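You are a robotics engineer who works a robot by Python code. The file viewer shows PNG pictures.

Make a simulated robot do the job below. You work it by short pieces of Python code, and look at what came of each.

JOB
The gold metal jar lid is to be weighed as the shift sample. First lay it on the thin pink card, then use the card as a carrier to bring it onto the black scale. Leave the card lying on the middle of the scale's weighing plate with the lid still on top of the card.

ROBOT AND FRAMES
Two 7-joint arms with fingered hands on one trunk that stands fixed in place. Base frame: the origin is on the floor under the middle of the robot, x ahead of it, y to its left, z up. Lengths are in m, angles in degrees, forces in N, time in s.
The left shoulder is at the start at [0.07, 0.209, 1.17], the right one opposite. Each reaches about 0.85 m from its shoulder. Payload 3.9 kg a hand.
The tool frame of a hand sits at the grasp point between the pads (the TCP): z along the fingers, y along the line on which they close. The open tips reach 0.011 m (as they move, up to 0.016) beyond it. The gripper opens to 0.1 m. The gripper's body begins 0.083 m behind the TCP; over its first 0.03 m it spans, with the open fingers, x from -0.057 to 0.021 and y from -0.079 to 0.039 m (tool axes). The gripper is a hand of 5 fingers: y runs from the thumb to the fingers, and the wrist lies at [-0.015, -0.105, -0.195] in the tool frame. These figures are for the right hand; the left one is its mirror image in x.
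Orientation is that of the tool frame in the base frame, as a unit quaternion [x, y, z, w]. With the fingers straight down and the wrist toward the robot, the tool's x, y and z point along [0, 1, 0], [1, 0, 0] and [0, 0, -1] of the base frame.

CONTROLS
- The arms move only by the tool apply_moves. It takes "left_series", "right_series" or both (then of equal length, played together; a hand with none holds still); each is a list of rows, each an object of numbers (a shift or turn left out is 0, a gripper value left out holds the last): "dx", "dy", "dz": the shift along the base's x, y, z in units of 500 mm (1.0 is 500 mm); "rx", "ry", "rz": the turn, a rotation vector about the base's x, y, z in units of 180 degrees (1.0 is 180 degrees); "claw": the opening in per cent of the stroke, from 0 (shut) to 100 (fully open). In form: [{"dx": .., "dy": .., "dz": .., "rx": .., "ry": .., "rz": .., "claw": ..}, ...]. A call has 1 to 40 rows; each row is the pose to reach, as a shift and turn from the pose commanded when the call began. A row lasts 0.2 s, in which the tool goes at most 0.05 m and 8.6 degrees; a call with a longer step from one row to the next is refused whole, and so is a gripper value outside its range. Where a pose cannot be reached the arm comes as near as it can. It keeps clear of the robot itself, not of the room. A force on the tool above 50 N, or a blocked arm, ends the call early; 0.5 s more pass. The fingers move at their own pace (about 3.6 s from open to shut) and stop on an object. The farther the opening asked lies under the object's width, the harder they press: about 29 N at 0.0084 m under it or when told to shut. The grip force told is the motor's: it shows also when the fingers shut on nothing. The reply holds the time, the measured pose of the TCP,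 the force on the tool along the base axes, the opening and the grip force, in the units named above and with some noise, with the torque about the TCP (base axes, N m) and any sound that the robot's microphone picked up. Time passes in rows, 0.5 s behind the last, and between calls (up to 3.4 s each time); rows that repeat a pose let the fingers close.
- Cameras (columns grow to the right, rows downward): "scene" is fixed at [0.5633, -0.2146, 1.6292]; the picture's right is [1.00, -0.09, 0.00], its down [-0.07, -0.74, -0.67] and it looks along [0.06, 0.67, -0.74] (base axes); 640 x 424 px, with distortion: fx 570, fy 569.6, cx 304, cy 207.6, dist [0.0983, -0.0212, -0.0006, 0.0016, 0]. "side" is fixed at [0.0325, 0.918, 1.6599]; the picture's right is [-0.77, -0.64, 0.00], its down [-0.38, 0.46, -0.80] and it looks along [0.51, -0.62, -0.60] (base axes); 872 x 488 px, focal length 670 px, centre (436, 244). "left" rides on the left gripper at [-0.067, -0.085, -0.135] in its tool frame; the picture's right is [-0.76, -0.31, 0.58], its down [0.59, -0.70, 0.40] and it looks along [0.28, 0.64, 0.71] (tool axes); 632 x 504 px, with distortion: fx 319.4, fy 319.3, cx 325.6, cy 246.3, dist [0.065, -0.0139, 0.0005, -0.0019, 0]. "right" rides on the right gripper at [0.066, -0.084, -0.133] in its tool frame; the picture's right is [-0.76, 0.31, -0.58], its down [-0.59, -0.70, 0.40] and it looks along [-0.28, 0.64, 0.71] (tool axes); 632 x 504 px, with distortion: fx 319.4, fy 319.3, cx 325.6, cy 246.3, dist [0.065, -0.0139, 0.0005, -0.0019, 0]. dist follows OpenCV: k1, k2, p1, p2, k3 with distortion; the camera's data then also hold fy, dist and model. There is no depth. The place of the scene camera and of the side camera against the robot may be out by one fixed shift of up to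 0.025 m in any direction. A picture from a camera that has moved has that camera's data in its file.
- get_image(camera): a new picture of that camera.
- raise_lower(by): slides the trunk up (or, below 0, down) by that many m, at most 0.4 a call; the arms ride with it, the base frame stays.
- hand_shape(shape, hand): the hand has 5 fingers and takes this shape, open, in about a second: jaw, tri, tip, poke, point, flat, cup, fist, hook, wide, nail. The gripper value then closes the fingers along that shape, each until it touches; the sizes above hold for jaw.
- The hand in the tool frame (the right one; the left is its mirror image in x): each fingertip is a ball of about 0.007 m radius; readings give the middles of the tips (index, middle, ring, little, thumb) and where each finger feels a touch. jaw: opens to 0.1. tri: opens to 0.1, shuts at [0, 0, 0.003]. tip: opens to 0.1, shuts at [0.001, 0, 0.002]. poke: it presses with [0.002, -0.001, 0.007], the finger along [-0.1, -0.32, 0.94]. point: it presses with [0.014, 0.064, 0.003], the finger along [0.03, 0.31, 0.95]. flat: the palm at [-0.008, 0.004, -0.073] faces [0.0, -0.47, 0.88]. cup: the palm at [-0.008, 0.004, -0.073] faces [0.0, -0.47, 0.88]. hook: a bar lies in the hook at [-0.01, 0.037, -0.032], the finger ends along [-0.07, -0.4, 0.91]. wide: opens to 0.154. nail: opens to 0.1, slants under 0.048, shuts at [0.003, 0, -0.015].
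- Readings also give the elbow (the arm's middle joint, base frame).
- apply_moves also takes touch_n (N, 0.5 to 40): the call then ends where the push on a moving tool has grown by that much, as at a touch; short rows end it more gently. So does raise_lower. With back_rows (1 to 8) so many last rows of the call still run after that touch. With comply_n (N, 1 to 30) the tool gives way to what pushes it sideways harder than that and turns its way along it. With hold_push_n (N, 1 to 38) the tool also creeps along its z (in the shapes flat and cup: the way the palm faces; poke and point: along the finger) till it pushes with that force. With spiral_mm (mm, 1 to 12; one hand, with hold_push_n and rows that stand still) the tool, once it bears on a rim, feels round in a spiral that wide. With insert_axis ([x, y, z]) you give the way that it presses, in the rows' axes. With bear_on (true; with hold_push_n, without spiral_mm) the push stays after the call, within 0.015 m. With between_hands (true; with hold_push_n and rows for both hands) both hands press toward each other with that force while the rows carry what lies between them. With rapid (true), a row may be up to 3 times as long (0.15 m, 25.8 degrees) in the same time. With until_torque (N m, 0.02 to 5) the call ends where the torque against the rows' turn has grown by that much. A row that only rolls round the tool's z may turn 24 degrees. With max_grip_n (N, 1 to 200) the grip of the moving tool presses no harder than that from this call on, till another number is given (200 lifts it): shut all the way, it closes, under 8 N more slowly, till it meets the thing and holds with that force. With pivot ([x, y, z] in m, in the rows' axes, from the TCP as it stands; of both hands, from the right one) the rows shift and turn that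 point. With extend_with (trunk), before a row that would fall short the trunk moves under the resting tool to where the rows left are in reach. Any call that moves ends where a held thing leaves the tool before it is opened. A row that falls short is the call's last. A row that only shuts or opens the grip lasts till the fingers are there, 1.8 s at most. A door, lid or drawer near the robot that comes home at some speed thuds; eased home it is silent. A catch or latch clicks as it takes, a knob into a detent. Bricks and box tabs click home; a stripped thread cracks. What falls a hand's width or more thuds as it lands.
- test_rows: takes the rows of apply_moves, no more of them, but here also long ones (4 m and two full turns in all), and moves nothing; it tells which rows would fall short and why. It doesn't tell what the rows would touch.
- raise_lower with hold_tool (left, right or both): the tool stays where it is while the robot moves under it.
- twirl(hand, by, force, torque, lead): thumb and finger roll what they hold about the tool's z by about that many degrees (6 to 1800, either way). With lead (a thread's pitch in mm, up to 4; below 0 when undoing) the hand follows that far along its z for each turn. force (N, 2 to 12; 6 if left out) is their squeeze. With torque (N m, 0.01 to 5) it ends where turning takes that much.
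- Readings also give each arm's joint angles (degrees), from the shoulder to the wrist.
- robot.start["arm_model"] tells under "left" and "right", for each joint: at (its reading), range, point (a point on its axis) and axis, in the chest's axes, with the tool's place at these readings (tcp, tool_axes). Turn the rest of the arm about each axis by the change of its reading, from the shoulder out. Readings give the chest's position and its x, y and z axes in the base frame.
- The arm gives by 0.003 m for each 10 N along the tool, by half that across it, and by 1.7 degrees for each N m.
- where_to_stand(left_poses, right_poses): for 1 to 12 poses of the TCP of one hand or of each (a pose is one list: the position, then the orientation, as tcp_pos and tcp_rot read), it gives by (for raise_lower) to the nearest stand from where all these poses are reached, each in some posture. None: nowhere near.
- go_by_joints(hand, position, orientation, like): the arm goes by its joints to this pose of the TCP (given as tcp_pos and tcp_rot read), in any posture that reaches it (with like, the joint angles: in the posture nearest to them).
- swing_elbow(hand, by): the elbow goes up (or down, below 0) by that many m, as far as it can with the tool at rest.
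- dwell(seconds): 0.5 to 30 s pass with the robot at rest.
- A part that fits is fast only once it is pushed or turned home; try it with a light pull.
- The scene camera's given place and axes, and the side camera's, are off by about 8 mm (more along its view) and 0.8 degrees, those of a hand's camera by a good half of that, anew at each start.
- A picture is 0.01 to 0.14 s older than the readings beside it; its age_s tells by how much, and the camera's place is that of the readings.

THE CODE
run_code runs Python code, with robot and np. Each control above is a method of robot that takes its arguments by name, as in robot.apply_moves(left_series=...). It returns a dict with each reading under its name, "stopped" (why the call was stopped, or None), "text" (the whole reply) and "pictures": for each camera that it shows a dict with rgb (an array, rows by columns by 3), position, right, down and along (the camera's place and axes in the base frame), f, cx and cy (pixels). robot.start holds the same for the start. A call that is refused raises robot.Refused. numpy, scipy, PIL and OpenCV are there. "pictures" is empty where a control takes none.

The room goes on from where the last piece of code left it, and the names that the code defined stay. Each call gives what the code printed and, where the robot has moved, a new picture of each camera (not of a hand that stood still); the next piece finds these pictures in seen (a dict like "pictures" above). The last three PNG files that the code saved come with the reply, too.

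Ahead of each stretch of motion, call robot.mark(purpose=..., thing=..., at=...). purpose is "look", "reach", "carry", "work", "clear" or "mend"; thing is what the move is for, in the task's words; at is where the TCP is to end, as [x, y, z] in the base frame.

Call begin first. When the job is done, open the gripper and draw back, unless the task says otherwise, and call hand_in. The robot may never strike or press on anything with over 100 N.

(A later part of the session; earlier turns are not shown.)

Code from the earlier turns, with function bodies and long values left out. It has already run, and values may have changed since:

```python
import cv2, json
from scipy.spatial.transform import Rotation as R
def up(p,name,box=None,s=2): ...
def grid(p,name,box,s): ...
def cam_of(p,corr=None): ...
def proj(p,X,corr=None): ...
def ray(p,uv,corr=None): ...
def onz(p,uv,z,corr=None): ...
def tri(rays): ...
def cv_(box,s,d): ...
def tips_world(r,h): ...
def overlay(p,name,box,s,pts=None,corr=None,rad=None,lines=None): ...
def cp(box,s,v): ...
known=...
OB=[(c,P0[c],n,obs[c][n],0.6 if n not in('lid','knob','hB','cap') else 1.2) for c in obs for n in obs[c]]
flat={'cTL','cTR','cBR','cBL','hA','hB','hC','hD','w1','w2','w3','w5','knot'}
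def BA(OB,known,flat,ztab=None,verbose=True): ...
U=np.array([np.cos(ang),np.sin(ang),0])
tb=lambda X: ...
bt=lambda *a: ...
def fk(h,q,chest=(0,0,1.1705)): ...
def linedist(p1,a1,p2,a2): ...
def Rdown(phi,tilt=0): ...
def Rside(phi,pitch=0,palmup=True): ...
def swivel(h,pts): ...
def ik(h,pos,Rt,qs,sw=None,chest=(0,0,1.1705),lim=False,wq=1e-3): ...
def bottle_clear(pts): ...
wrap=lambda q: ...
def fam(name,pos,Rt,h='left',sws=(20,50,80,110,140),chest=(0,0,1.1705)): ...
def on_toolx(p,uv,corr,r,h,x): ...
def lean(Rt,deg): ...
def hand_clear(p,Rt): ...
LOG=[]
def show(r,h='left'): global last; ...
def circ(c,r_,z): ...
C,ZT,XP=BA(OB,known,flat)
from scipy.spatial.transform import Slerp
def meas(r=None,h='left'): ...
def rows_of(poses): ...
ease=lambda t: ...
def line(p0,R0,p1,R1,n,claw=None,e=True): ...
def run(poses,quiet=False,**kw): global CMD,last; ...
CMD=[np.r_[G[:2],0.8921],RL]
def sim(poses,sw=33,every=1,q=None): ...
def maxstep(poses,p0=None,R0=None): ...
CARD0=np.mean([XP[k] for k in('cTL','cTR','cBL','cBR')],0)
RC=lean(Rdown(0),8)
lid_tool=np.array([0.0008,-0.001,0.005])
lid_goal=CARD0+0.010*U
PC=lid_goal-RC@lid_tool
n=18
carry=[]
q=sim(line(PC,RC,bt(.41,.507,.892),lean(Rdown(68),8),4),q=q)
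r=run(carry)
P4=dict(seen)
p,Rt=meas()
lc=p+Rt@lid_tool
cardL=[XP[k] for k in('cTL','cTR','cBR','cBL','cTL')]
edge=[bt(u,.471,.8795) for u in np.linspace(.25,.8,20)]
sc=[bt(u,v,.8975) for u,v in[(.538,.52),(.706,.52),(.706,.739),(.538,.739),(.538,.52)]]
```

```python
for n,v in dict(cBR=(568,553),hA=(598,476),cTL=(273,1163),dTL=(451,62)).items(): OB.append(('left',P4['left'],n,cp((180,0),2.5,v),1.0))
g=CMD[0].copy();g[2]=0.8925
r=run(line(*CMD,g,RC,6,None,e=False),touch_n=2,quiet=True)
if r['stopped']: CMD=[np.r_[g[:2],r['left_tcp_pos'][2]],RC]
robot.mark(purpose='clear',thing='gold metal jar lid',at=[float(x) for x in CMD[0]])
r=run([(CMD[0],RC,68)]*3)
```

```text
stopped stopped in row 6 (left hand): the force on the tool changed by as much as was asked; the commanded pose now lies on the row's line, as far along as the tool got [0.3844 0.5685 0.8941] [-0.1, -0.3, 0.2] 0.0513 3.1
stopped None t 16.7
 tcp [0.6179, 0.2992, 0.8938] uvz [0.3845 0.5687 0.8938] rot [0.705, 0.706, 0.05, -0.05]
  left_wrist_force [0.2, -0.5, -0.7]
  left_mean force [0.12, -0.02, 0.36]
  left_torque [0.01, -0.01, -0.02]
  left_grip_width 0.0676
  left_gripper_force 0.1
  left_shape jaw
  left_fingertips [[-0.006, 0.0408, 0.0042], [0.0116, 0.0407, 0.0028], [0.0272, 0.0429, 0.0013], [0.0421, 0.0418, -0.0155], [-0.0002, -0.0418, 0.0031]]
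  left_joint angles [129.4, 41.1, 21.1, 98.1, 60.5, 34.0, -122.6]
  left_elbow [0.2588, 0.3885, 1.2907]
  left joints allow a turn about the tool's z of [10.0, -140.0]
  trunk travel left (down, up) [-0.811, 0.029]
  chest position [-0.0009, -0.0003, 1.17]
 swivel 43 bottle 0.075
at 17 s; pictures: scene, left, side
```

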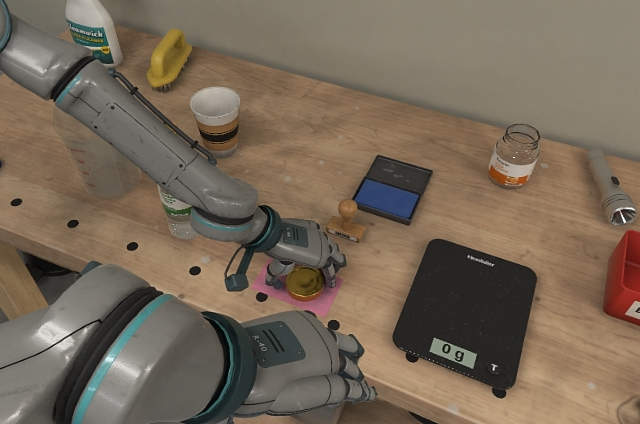

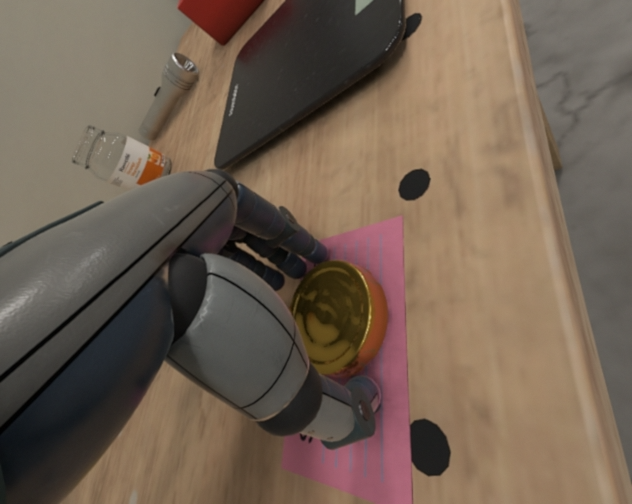

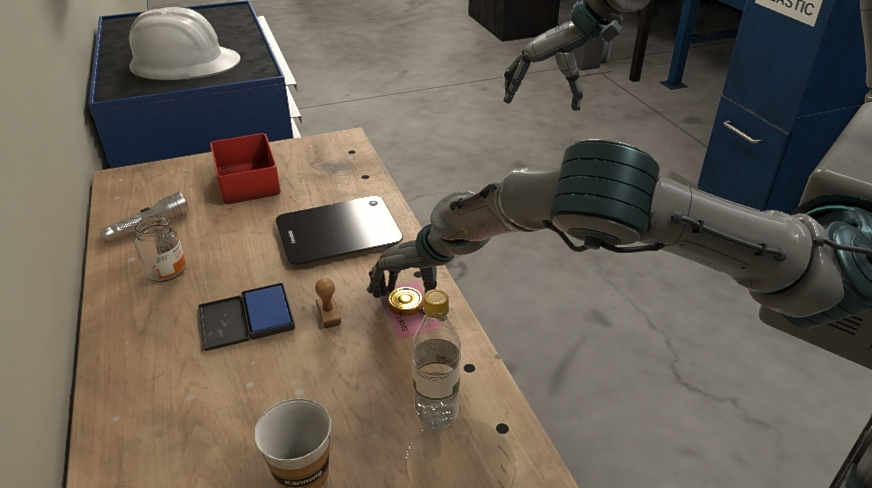

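```python
P5=dict(seen);R5=r
D0=CMD[0].copy();RD1=lean(Rdown(68),8)
D1=bt(.41,.508,0)-RD1@lid_tool;D1[2]=D0[2]
def dragpose(s,z): 
    p=D0+(D1-D0)*s;p[2]=z
    return (p,lean(Rdown(68*s),8),None)
robot.mark(purpose='work',thing='thin pink card (slide its end over the bench edge)',at=[float(x) for x in D1])
poses=[dragpose(0,D0[2]-0.001)]*3+[dragpose(0.4*ease(i/8),D0[2]-0.001) for i in range(1,9)]
try:
    r=run(poses,hold_push_n=4,insert_axis=[0,0,-1])
except robot.Refused as e:
    print('refused',e)
```

```text
stopped None t 19.3
 tcp [0.6131, 0.2732, 0.8928] uvz [0.3934 0.5438 0.8928] rot [0.52, 0.851, 0.037, -0.059]
  left_wrist_force [-1.0, 1.2, 4.4]
  left_torque [-0.09, 0.15, -0.05]
  left_grip_width 0.0672
  left_gripper_force 0.0
  left_shape jaw
  left_fingertips [[-0.006, 0.0408, 0.0042], [0.0116, 0.0407, 0.0028], [0.0272, 0.0429, 0.0013], [0.0421, 0.0418, -0.0155], [-0.0002, -0.0418, 0.0031]]
  left_touch [None, None, None, None, [-0.0036, -0.045, 0.0124]]
  left_joint angles [125.6, 29.6, 24.9, 95.7, 60.0, 55.8, -101.3]
  left_elbow [0.296, 0.3422, 1.2967]
  left joints allow a turn about the tool's z of [40.0, -100.0]
  trunk travel left (down, up) [-0.811, 0.029]
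  chest position [-0.0006, 0.0005, 1.1703]
 swivel 38 bottle 0.131
at 19 s; pictures: scene, left, side
```

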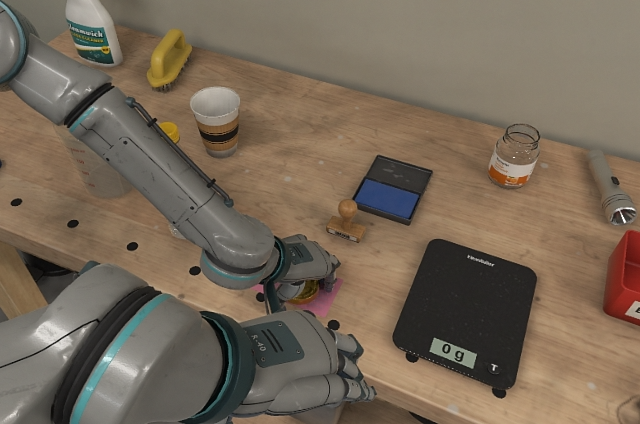

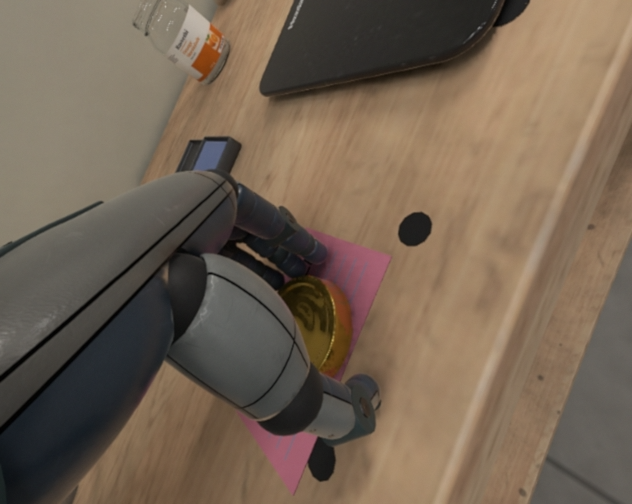

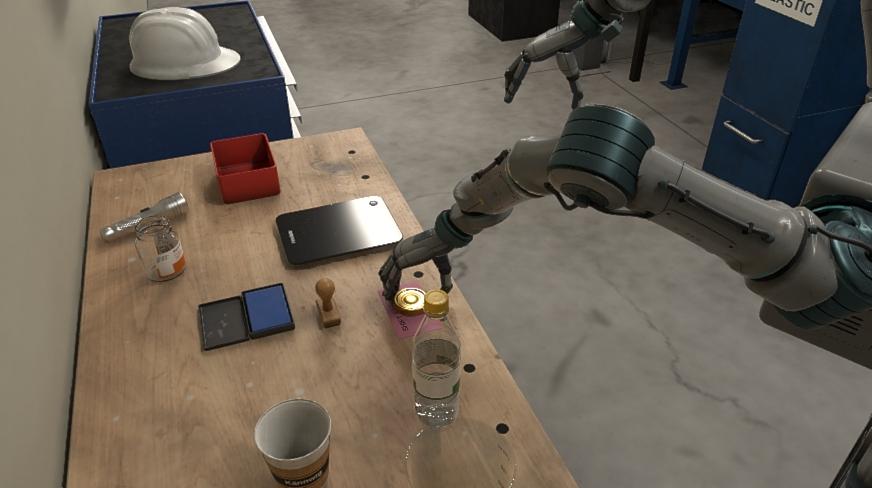

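```python
P6=dict(seen);R6=r
def grid2(p,name,box,s): grid(p,name,box,s)
overlay(P6['left'],'a.png',(220,190,460,504),4,list(tips_world(r,'left'))+[XP['hA'],XP['hB']],C['left'],lines=[cardL])
overlay(P6['side'],'b.png',(360,250,470,350),9,tips_world(r,'left'),C['side'],rad=.007,lines=[circ(lc,.0298,.8805),circ(lc,.0298,.8925),cardL])
pr_=robot.get_image(camera='right')['pictures']['right']
overlay(pr_,'c.png',(0,0,240,260),5,tips_world(r,'left'),C['right'],rad=.007,lines=[circ(lc,.0298,.8805),cardL])
print(tb(tips_world(r,'left')).round(4))
```

```text
[[0.42   0.5753 0.8879]
 [0.4054 0.5845 0.8917]
 [0.3938 0.5946 0.8954]
 [0.3828 0.6004 0.9141]
 [0.3706 0.5088 0.8896]]
at 19 s; pictures: a.png, b.png, c.png
```

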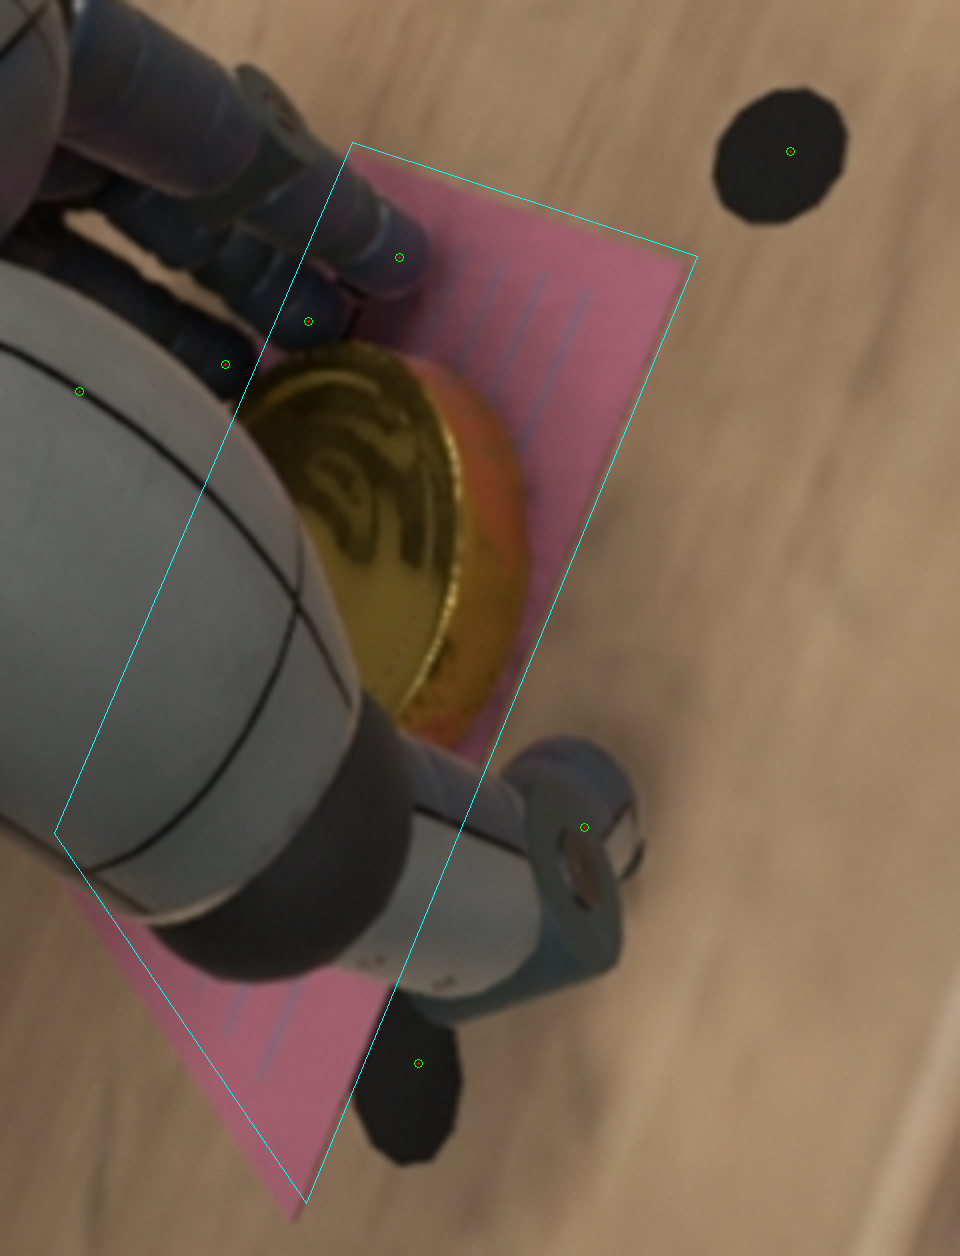

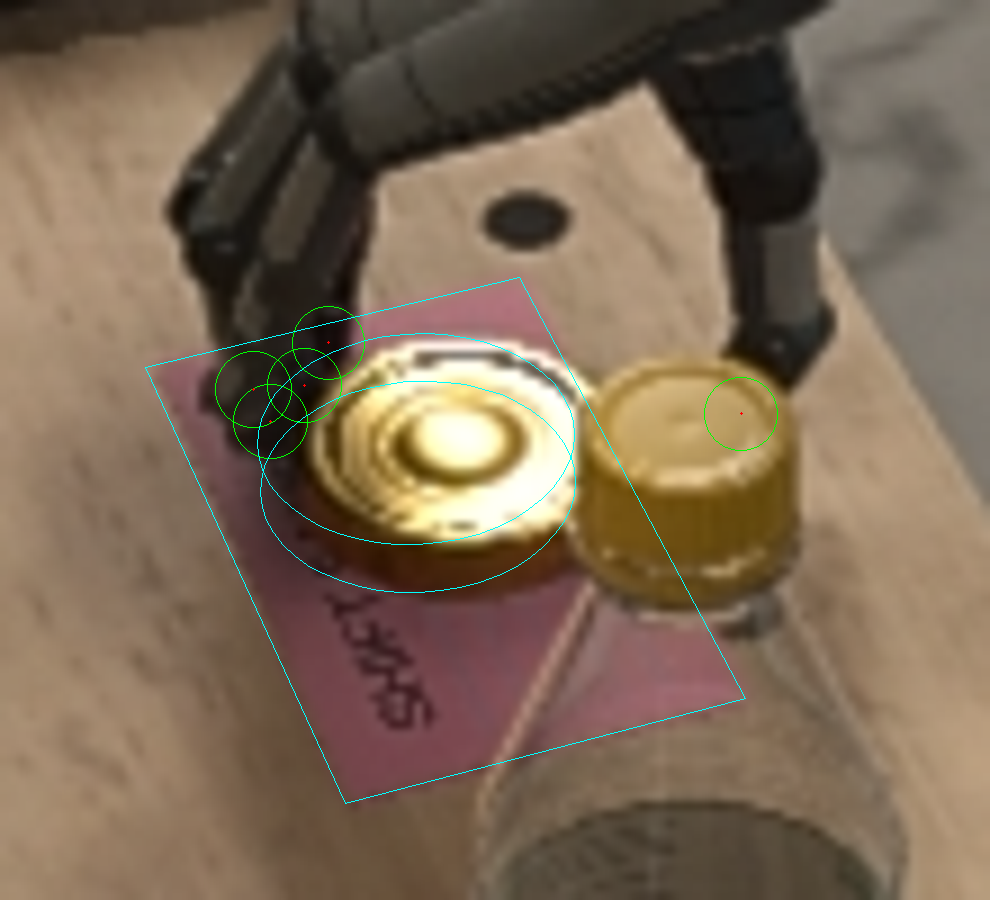

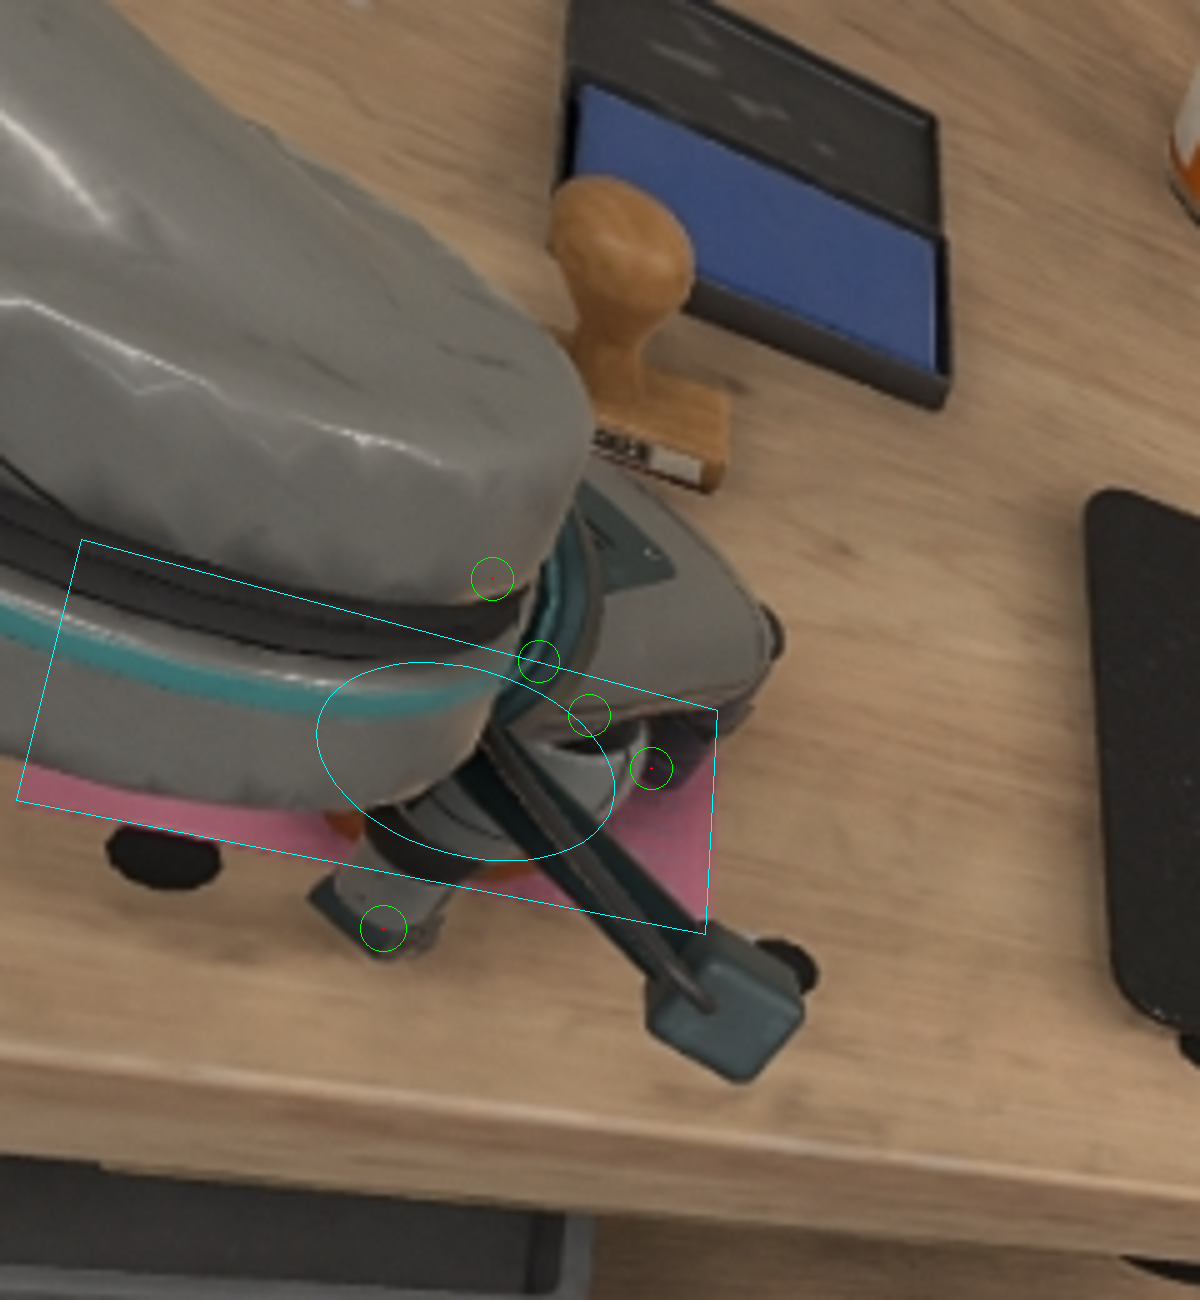

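```python
for n,v in dict(cBR=(687,264),hA=(780,156),cBL=(294,1226)).items(): OB.append(('left',P6['left'],n,cp((220,190),4,v),1.2))
C,ZT,XP=BA(OB,known,flat,ztab=0.880,verbose=False)
print(ZT,{c:((C[c][:3]*1000).round(1),np.degrees(C[c][3:]).round(2)) for c in C})
for n in('cTL','cTR','cBL','cBR','T','dTL','dBR'):print(n,tb(XP[n]).round(4),[(o[0][:2],*(proj(o[1],XP[n],C[o[0]])-o[3]).round(1).tolist()) for o in OB if o[2]==n])
cardL=[XP[k] for k in('cTL','cTR','cBR','cBL','cTL')]
lc=onz(P6['side'],cp((360,250),9,(458,441)),0.8928,C['side']);print(tb(lc))
overlay(P6['left'],'a.png',(220,190,460,504),3,list(tips_world(r,'left'))+[XP['hA'],XP['hB']],C['left'],lines=[cardL,circ(lc,.0298,.8805),circ(lc,.0298,.8915)])
```

```text
0.8800910444395823 {'scene': (array([-2.2,  4.8,  5.1]), array([0.66, 0.71, 0.24])), 'side': (array([ 1.2, 13.9,  5.7]), array([-0.31, -0.21,  0.44])), 'left': (array([-1.2, -1.1,  3.3]), array([0.01, 0.46, 0.2 ])), 'right': (array([ -1. ,   1.3, -15.1]), array([0.78, 0.01, 0.23]))}
cTL [0.3087 0.6093 0.8801] [('sc', 0.4, 0.1), ('si', -0.9, -0.2), ('le', -0.4, -0.3), ('ri', 0.3, -0.2), ('le', -0.4, 0.5), ('le', 1.5, 0.5)]
cTR [0.4352 0.6093 0.8801] [('sc', 0.0, 0.2), ('si', -0.3, -0.4), ('le', 0.0, 0.0), ('ri', -0.3, 0.1)]
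cBL [0.3081 0.5321 0.8802] [('sc', -0.2, 0.3), ('le', 0.3, 0.7), ('ri', -0.3, 0.3), ('le', -0.6, -2.3)]
cBR [0.4351 0.5328 0.88  ] [('sc', 0.0, -0.6), ('si', -0.1, 0.2), ('le', 0.1, 0.2), ('ri', 0.1, -0.2), ('le', 1.9, -0.6), ('le', -1.6, -0.4)]
T [0.6768 0.5446 0.9012] [('sc', 0.0, 0.2), ('si', -0.0, -0.1), ('ri', -0.2, -0.2)]
dTL [0.5919 0.5574 0.8973] [('sc', 0.2, -0.2), ('le', -0.2, -0.2), ('ri', -0.2, -0.2), ('le', 0.9, -0.1)]
dBR [0.6521 0.5326 0.8976] [('sc', -0.1, 0.1), ('le', -0.2, -0.1), ('ri', 0.1, 0.1)]
[0.3797954  0.56352065 0.8928    ]
at 19 s; pictures: a.png
```

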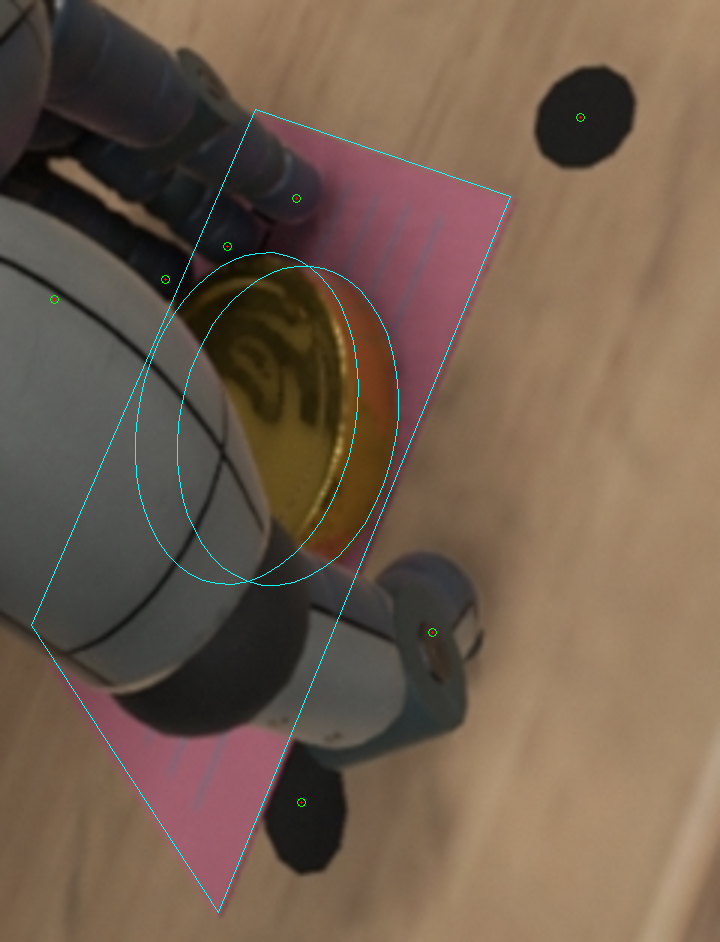

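```python
CMD=[np.r_[CMD[0][:2],0.8916],CMD[1]]   # the push had crept the aim a little lower
p0,Rn=meas();Rn=CMD[1]
a=CMD[0]+bt(0.004,0.003,0.0035); b=CMD[0]+bt(0.0094,0.015,0.0035); c=CMD[0]+bt(0.0094,0.0272,0.0035)
robot.mark(purpose='mend',thing='gold metal jar lid (nudge back to the middle of the card)',at=[float(x) for x in c])
poses=[(CMD[0]+[0,0,.003],Rn,None),(a,Rn,None)]+line(a,Rn,b,Rn,2,e=False)+line(b,Rn,c,Rn,4,e=False)
r=run(poses)
```

```text
stopped None t 21.1
 tcp [0.637, 0.2924, 0.8943] uvz [0.4045 0.5724 0.8943] rot [0.52, 0.851, 0.038, -0.06]
  left_wrist_force [-0.2, -0.2, -0.9]
  left_torque [-0.03, 0.02, 0.03]
  left_grip_width 0.0671
  left_gripper_force 0.1
  left_shape jaw
  left_fingertips [[-0.006, 0.0408, 0.0042], [0.0116, 0.0407, 0.0028], [0.0272, 0.0429, 0.0013], [0.0421, 0.0418, -0.0155], [-0.0002, -0.0418, 0.0031]]
  left_joint angles [123.3, 30.0, 25.4, 89.7, 63.0, 53.9, -106.2]
  left_elbow [0.2984, 0.3414, 1.2884]
  left joints allow a turn about the tool's z of [40.0, -90.0]
  trunk travel left (down, up) [-0.811, 0.029]
  chest position [0.0002, -0.0006, 1.1688]
 swivel 38 bottle 0.121
at 21 s; pictures: scene, left, side
```

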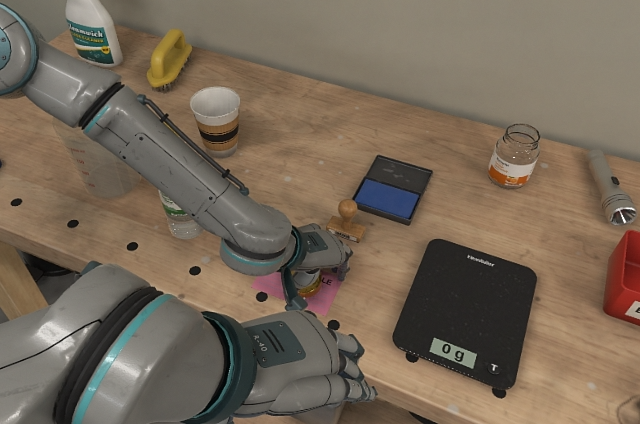

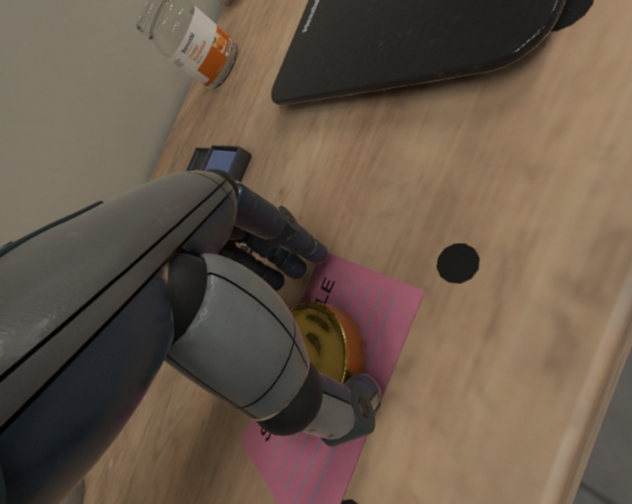

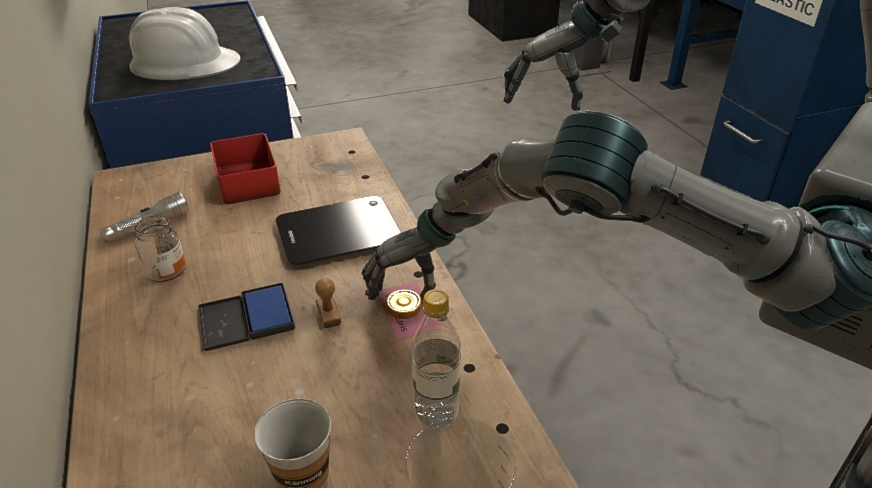

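```python
from scipy.interpolate import PchipInterpolator
from scipy.spatial.transform import RotationSpline
def spline(keys,n,claw=None,ts=None,e=True):
    ps=np.array([k[0] for k in keys]);R0=keys[0][1]
    if ts is None:
        d=[np.linalg.norm(b[0]-a[0])/0.03+np.degrees(R.from_matrix(b[1]@a[1].T).magnitude())/8 for a,b in zip(keys,keys[1:])];ts=np.r_[0,np.cumsum(d)]/sum(d)
    f=PchipInterpolator(ts,ps);sl=Slerp(ts,R.from_matrix([k[1] for k in keys]));out=[]
    for i in range(1,n+1):
        t=i/n
        if e: t=0.5*ease(t)+0.5*t
        t=min(t,ts[-1]);out.append((f(t),sl(t).as_matrix(),claw(t) if callable(claw) else claw))
    return out
keys=[tuple(CMD),(CMD[0]+bt(-.002,-.005,.02),CMD[1]),(bt(.275,.512,.915),Rdown(12))]
poses=spline(keys,10,ts=[0,.25,1]);print(maxstep(poses));sim(poses,40,3)
robot.mark(purpose='reach',thing='thin pink card (its free end, to slide it)',at=[float(x) for x in bt(.26,.515,.868)])
r=run(poses,quiet=True)
r=robot.hand_shape(shape='flat',hand='left');show(r)
```

```text
(np.float64(0.026680367599666403), np.float64(2.9125583128155133))
0 [0.404 0.571 0.902] [ 124.   32.   27.   90.   62.   56. -108.] err 0.0 bot 0.121 0.162
3 [0.396 0.564 0.915] [ 129.   33.   25.   95.   63.   53. -108.] err 0.0 bot 0.123 0.152
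6 [0.34  0.538 0.915] [ 142.   40.   13.  112.   55.   43. -100.] err 0.0 bot 0.098 0.096
9 [0.275 0.512 0.915] [158.  45.  -3. 127.  45.  35. -93.] err 0.0 bot 0.059 0.053
stopped None [0.2753 0.5107 0.914 ] [0.4, -0.5, -0.8] 0.0671 0.0
stopped None t 24.5
 tcp [0.4944, 0.3036, 0.9136] uvz [0.2755 0.5106 0.9136] rot [0.629, 0.777, -0.001, 0.0]
  left_wrist_force [0.4, -0.5, -0.1]
  left_torque [-0.01, 0.0, 0.01]
  left_grip_width 0.0
  left_gripper_force 0.2
  left_shape flat
  left_fingertips [[-0.011, 0.0911, -0.0247], [0.0113, 0.1003, -0.0203], [0.0325, 0.0872, -0.0204], [0.0542, 0.07, -0.0349], [-0.049, 0.0523, -0.0435]]
  left_joint angles [157.0, 57.2, 1.9, 126.5, 43.5, 45.8, -106.2]
  left_elbow [0.1589, 0.4478, 1.2996]
  trunk travel left (down, up) [-0.811, 0.029]
  chest position [0.0001, -0.0005, 1.1686]
 swivel 53 bottle 0.061
at 24 s; pictures: scene, left, side
```

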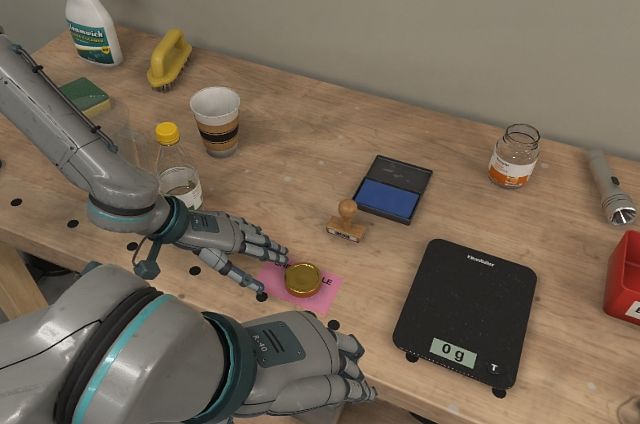

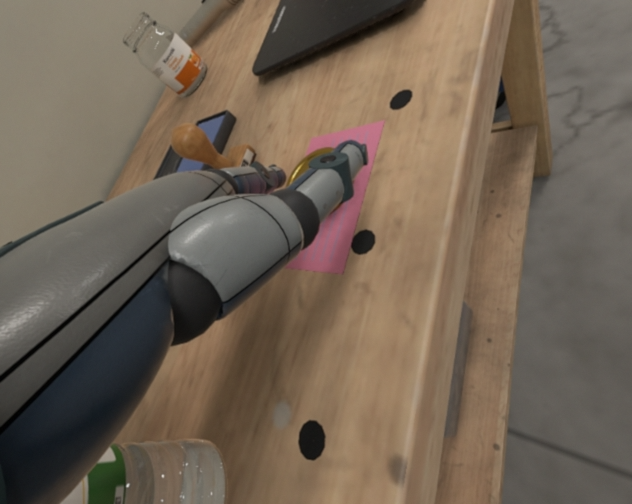

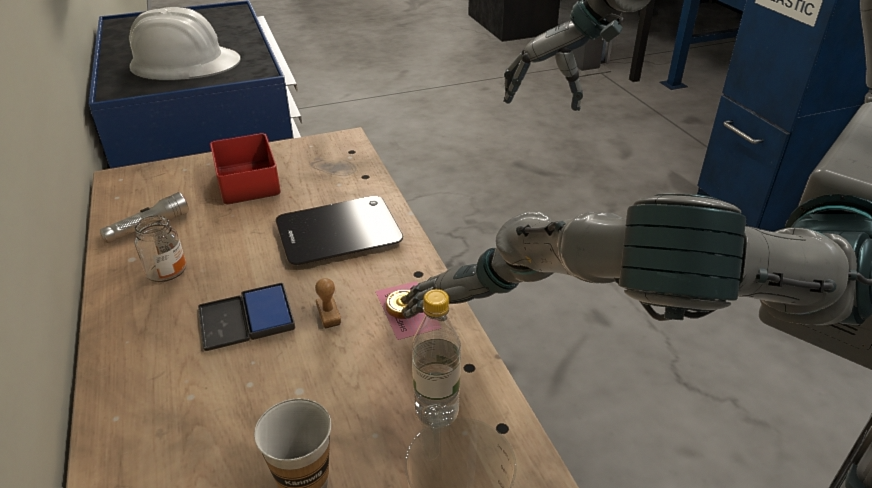

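```python
P7=dict(seen);R7=r
FT=np.array(r['left_fingertips'])
def lidfit(p,corr,guess,z0):
    rgb=p['rgb'].astype(float);hsv=cv2.cvtColor(p['rgb'],cv2.COLOR_RGB2HSV)
    return hsv
grid(P7['scene'],'a.png',(230,230,360,330),8)
lc=onz(P7['scene'],(303,277.3),0.8925,C['scene']);print(tb(lc))
n=np.cross(FT[1]-FT[0],FT[2]-FT[0]);n/=np.linalg.norm(n)*np.sign(n[2]);print(n,np.degrees(np.arccos(n[2])))
def Rflat(phi,extra=1.5):
    ax=np.cross(n,[0,0,1.]);A=R.from_rotvec(ax/np.linalg.norm(ax)*np.arccos(n[2])).as_matrix()
    return Rdown(phi,extra)@A
NFLAT=n.copy();AFLAT=Rdown(0,0).T@Rflat(0,0)
def Rflat(phi,extra=1.5): return Rdown(phi,extra)@AFLAT
FM=(FT[0]+FT[2])/2
for ph in(5,12,20):
    Rf=Rflat(ph);cpt=bt(.327,.580,.887);p=cpt-Rf@FM
    W=p+FT@Rf.T
    print(ph,((tb(W)-tb(XP['cBL']))*1000).round(1).tolist(),'lid gap',(np.linalg.norm((W-lc)[:,:2],axis=1)-.0298).round(4))
    sim([(p,Rf,None)],53)
overlay(P7['scene'],'b.png',(230,230,360,330),8,None,C['scene'],lines=[circ(lc,.0298,.8805),circ(lc,.0298,.8915),cardL])
```

```text
[0.37923489 0.57678959 0.8925    ]
[-0.11351405 -0.19114469  0.97497603] 12.844746494526865
5 [[32.9, 31.0, 6.8], [27.8, 55.0, 7.1], [4.9, 64.8, 6.8], [-23.2, 69.6, 19.5], [21.7, -25.1, 12.4]] lid gap [0.0108 0.0147 0.0394 0.0678 0.0557]
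0 [0.264 0.527 0.845] [142.  64.  -0. 127.  -5.  51. -85.] err 0.0 bot 0.05 0.042
12 [[34.8, 32.9, 6.8], [26.8, 56.1, 7.1], [2.9, 63.0, 6.8], [-25.6, 64.3, 19.5], [30.6, -24.2, 12.4]] lid gap [0.0084 0.0159 0.0408 0.0689 0.0501]
0 [0.271 0.52  0.845] [135.  60.   8. 128.  -2.  62. -84.] err 0.0 bot 0.068 0.06
20 [[36.8, 35.2, 6.8], [25.6, 57.1, 7.1], [1.0, 60.6, 6.8], [-27.4, 58.0, 19.5], [40.5, -21.9, 12.4]] lid gap [0.0058 0.0173 0.0421 0.0696 0.0435]
0 [0.28  0.513 0.845] [128.  55.  16. 127.   2.  72. -83.] err 0.0 bot 0.089 0.07
at 24 s; pictures: a.png, b.png
```

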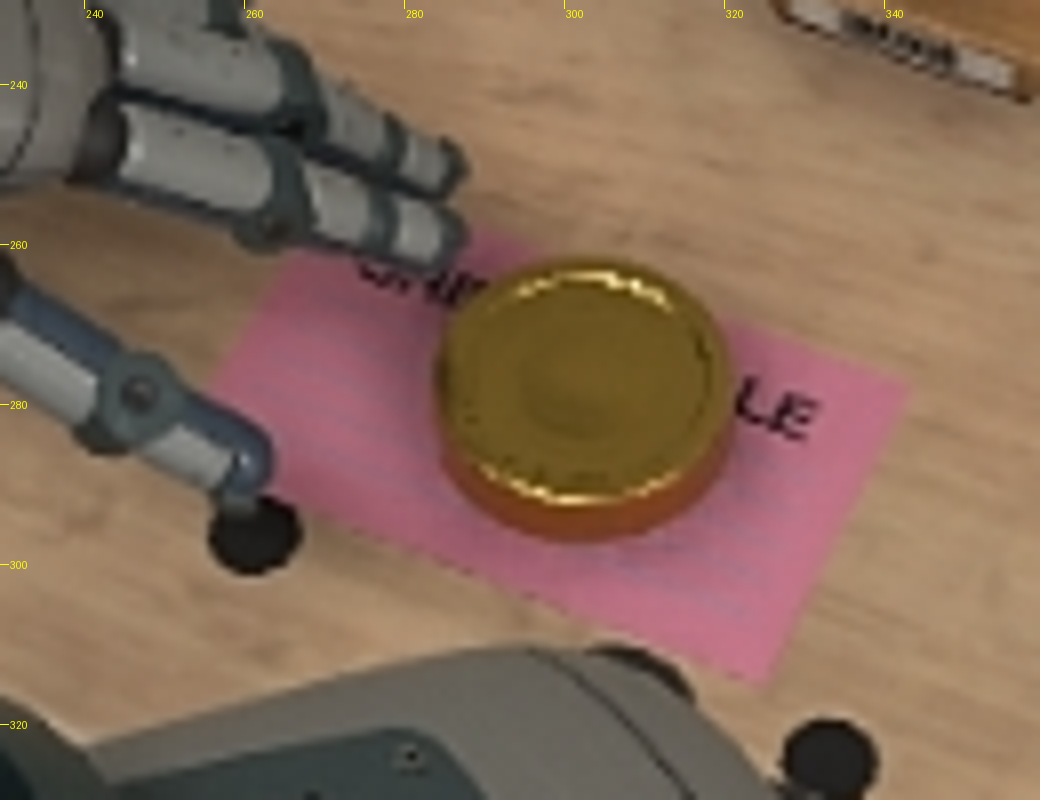

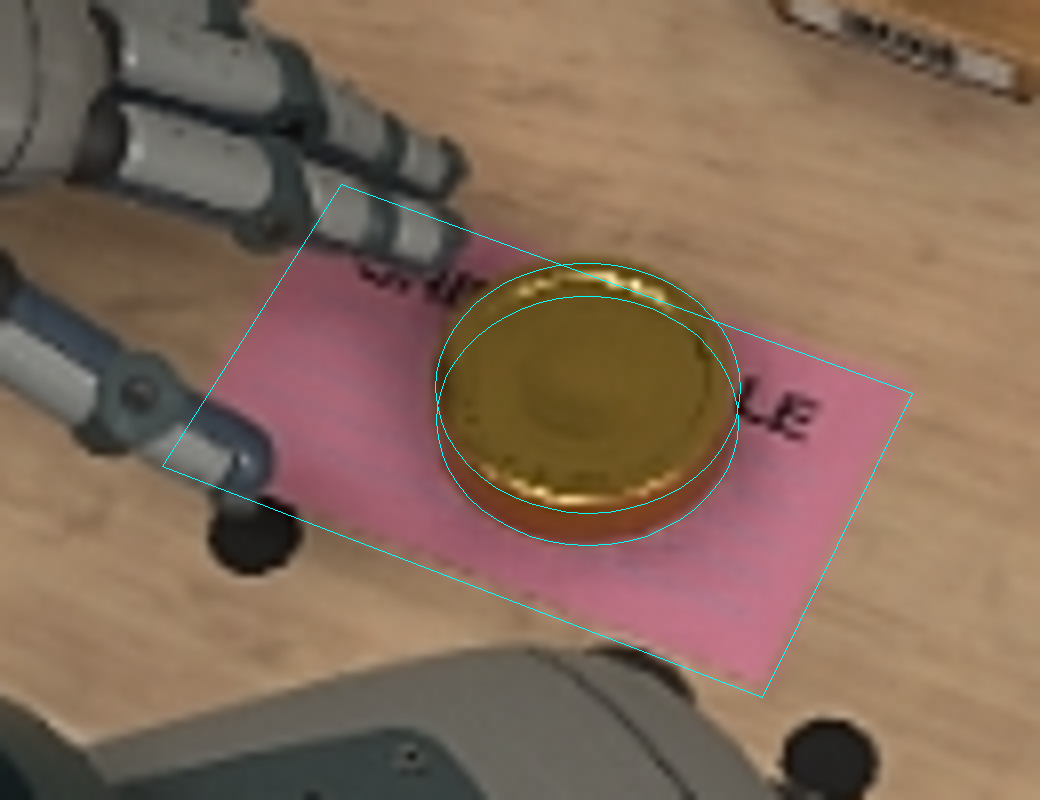

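```python
Rf=Rflat(8,0.5);cpt=bt(.327,.586,.894);pf=cpt-Rf@FM
poses=spline([tuple(CMD),(pf+[0,0,.012],Rf),(pf,Rf)],7,ts=[0,.72,1]);print(maxstep(poses));sim(poses,53,2)
r=run(poses,quiet=True)
g=pf-[0,0,0.010]
r=run(line(*CMD,g,Rf,7,None,e=False),touch_n=3)
if r['stopped']: CMD=[np.r_[g[:2],r['left_tcp_pos'][2]],Rf]
print(tb(tips_world(r,'left')).round(4))
```

```text
(np.float64(0.013321692907496302), np.float64(3.515675103178447))
0 [0.273 0.516 0.907] [ 157.   58.    0.  127.   38.   46. -103.] err 0.0 bot 0.056 0.05
2 [0.268 0.526 0.883] [152.  60.  -1. 128.  20.  48. -94.] err 0.0 bot 0.05 0.043
4 [0.266 0.529 0.863] [146.  62.  -0. 128.   3.  53. -88.] err 0.0 bot 0.053 0.044
6 [0.266 0.529 0.853] [143.  62.   2. 127.   1.  54. -87.] err 0.0 bot 0.052 0.043
stopped None [0.2668 0.529  0.852 ] [-0.2, -0.1, 0.3] 0.0931 0.1
stopped stopped in row 7 (left hand): the force on the tool changed by as much as was asked; the commanded pose now lies on the row's line, as far along as the tool got t 28.3
 tcp [0.4969, 0.3243, 0.848] uvz [0.2673 0.5298 0.848 ] rot [0.652, 0.749, 0.118, 0.027]
  left_wrist_force [0.1, 0.4, 3.2]
  left_torque [-0.02, -0.31, 0.04]
  left_grip_width 0.0931
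  left_gripper_force 0.0
  left_shape flat
  left_fingertips [[-0.0108, 0.0924, -0.0283], [0.0108, 0.1002, -0.0223], [0.0328, 0.0939, -0.0268], [0.0546, 0.0713, -0.0373], [-0.039, 0.0566, -0.0463]]
  left_touch [[-0.0159, 0.1014, -0.0278], None, None, None, None]
  left_joint angles [139.0, 66.8, 5.3, 126.6, -1.3, 55.1, -90.9]
  left_elbow [0.1679, 0.4716, 1.24]
  left joints allow a turn about the tool's z of [290.0, -310.0]
  trunk travel left (down, up) [-0.812, 0.028]
  chest position [-0.0005, -0.0009, 1.1703]
  stopped in row 7 (left hand) the force on the tool changed by as much as was asked; the commanded pose now lies on the row's line, as far along as the tool got
 swivel 58 bottle 0.052
[[0.343  0.5699 0.8938]
 [0.3363 0.5926 0.8921]
 [0.3173 0.6049 0.8976]
 [0.2851 0.6061 0.9055]
 [0.331  0.5229 0.9005]]
at 28 s; pictures: scene, left, side
```

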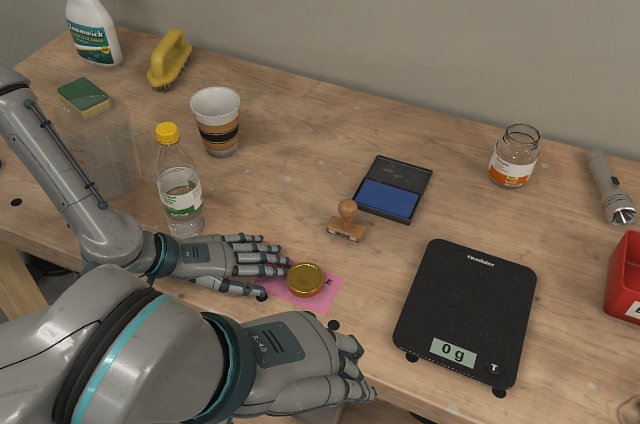

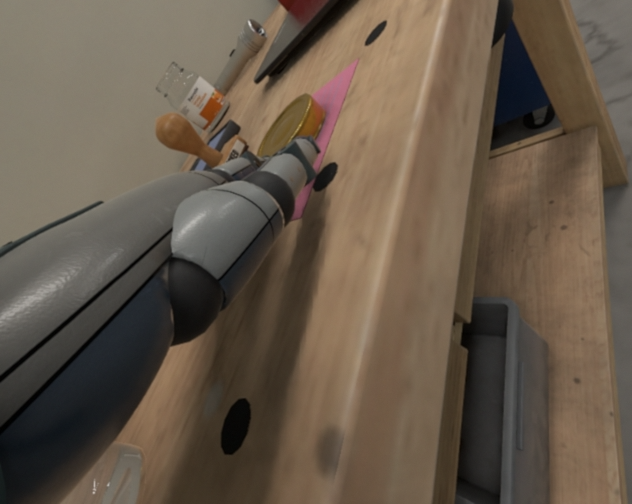

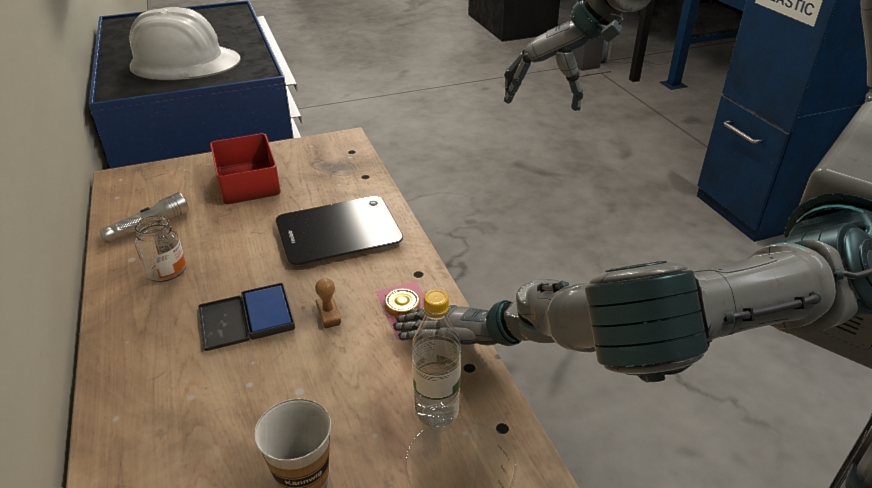

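```python
P8=dict(seen);R8=r
p,Rt=meas();tc=p+Rt@np.array(r['left_touch'][0]);print('touch',tb(tc))
print(LOG[-2]['left_fingertips'])
def cardpoly(cu,cv,deg,z=.8803):
    a=np.radians(deg);e1=np.array([np.cos(a),np.sin(a)]);e2=np.array([-np.sin(a),np.cos(a)])
    return [bt(*(np.array([cu,cv])+sx*.0635*e1+sy*.038*e2),z) for sx,sy in[(-1,1),(1,1),(1,-1),(-1,-1),(-1,1)]]
lc=bt(.382,.5775,.89)
L=[circ(lc,.0298,.8805),circ(lc,.0298,.8915),cardpoly(.3708,.5732,0)]
overlay(P8['scene'],'a.png',(220,220,360,330),8,list(tips_world(r,'left'))+[tc],C['scene'],lines=L)
pr_=robot.get_image(camera='right')['pictures']['right']
overlay(pr_,'b.png',(0,60,180,240),6,list(tips_world(r,'left'))+[tc],C['right'],lines=L)
overlay(P8['side'],'c.png',(360,260,470,360),9,list(tips_world(r,'left'))+[tc],C['side'],lines=L)
```

```text
touch [0.3532617  0.5713981  0.89466148]
[[-0.0121, 0.0912, -0.0267], [0.0108, 0.1002, -0.0223], [0.0328, 0.0939, -0.0268], [0.0546, 0.0713, -0.0373], [-0.041, 0.0562, -0.0446]]
at 28 s; pictures: a.png, b.png, c.png
```

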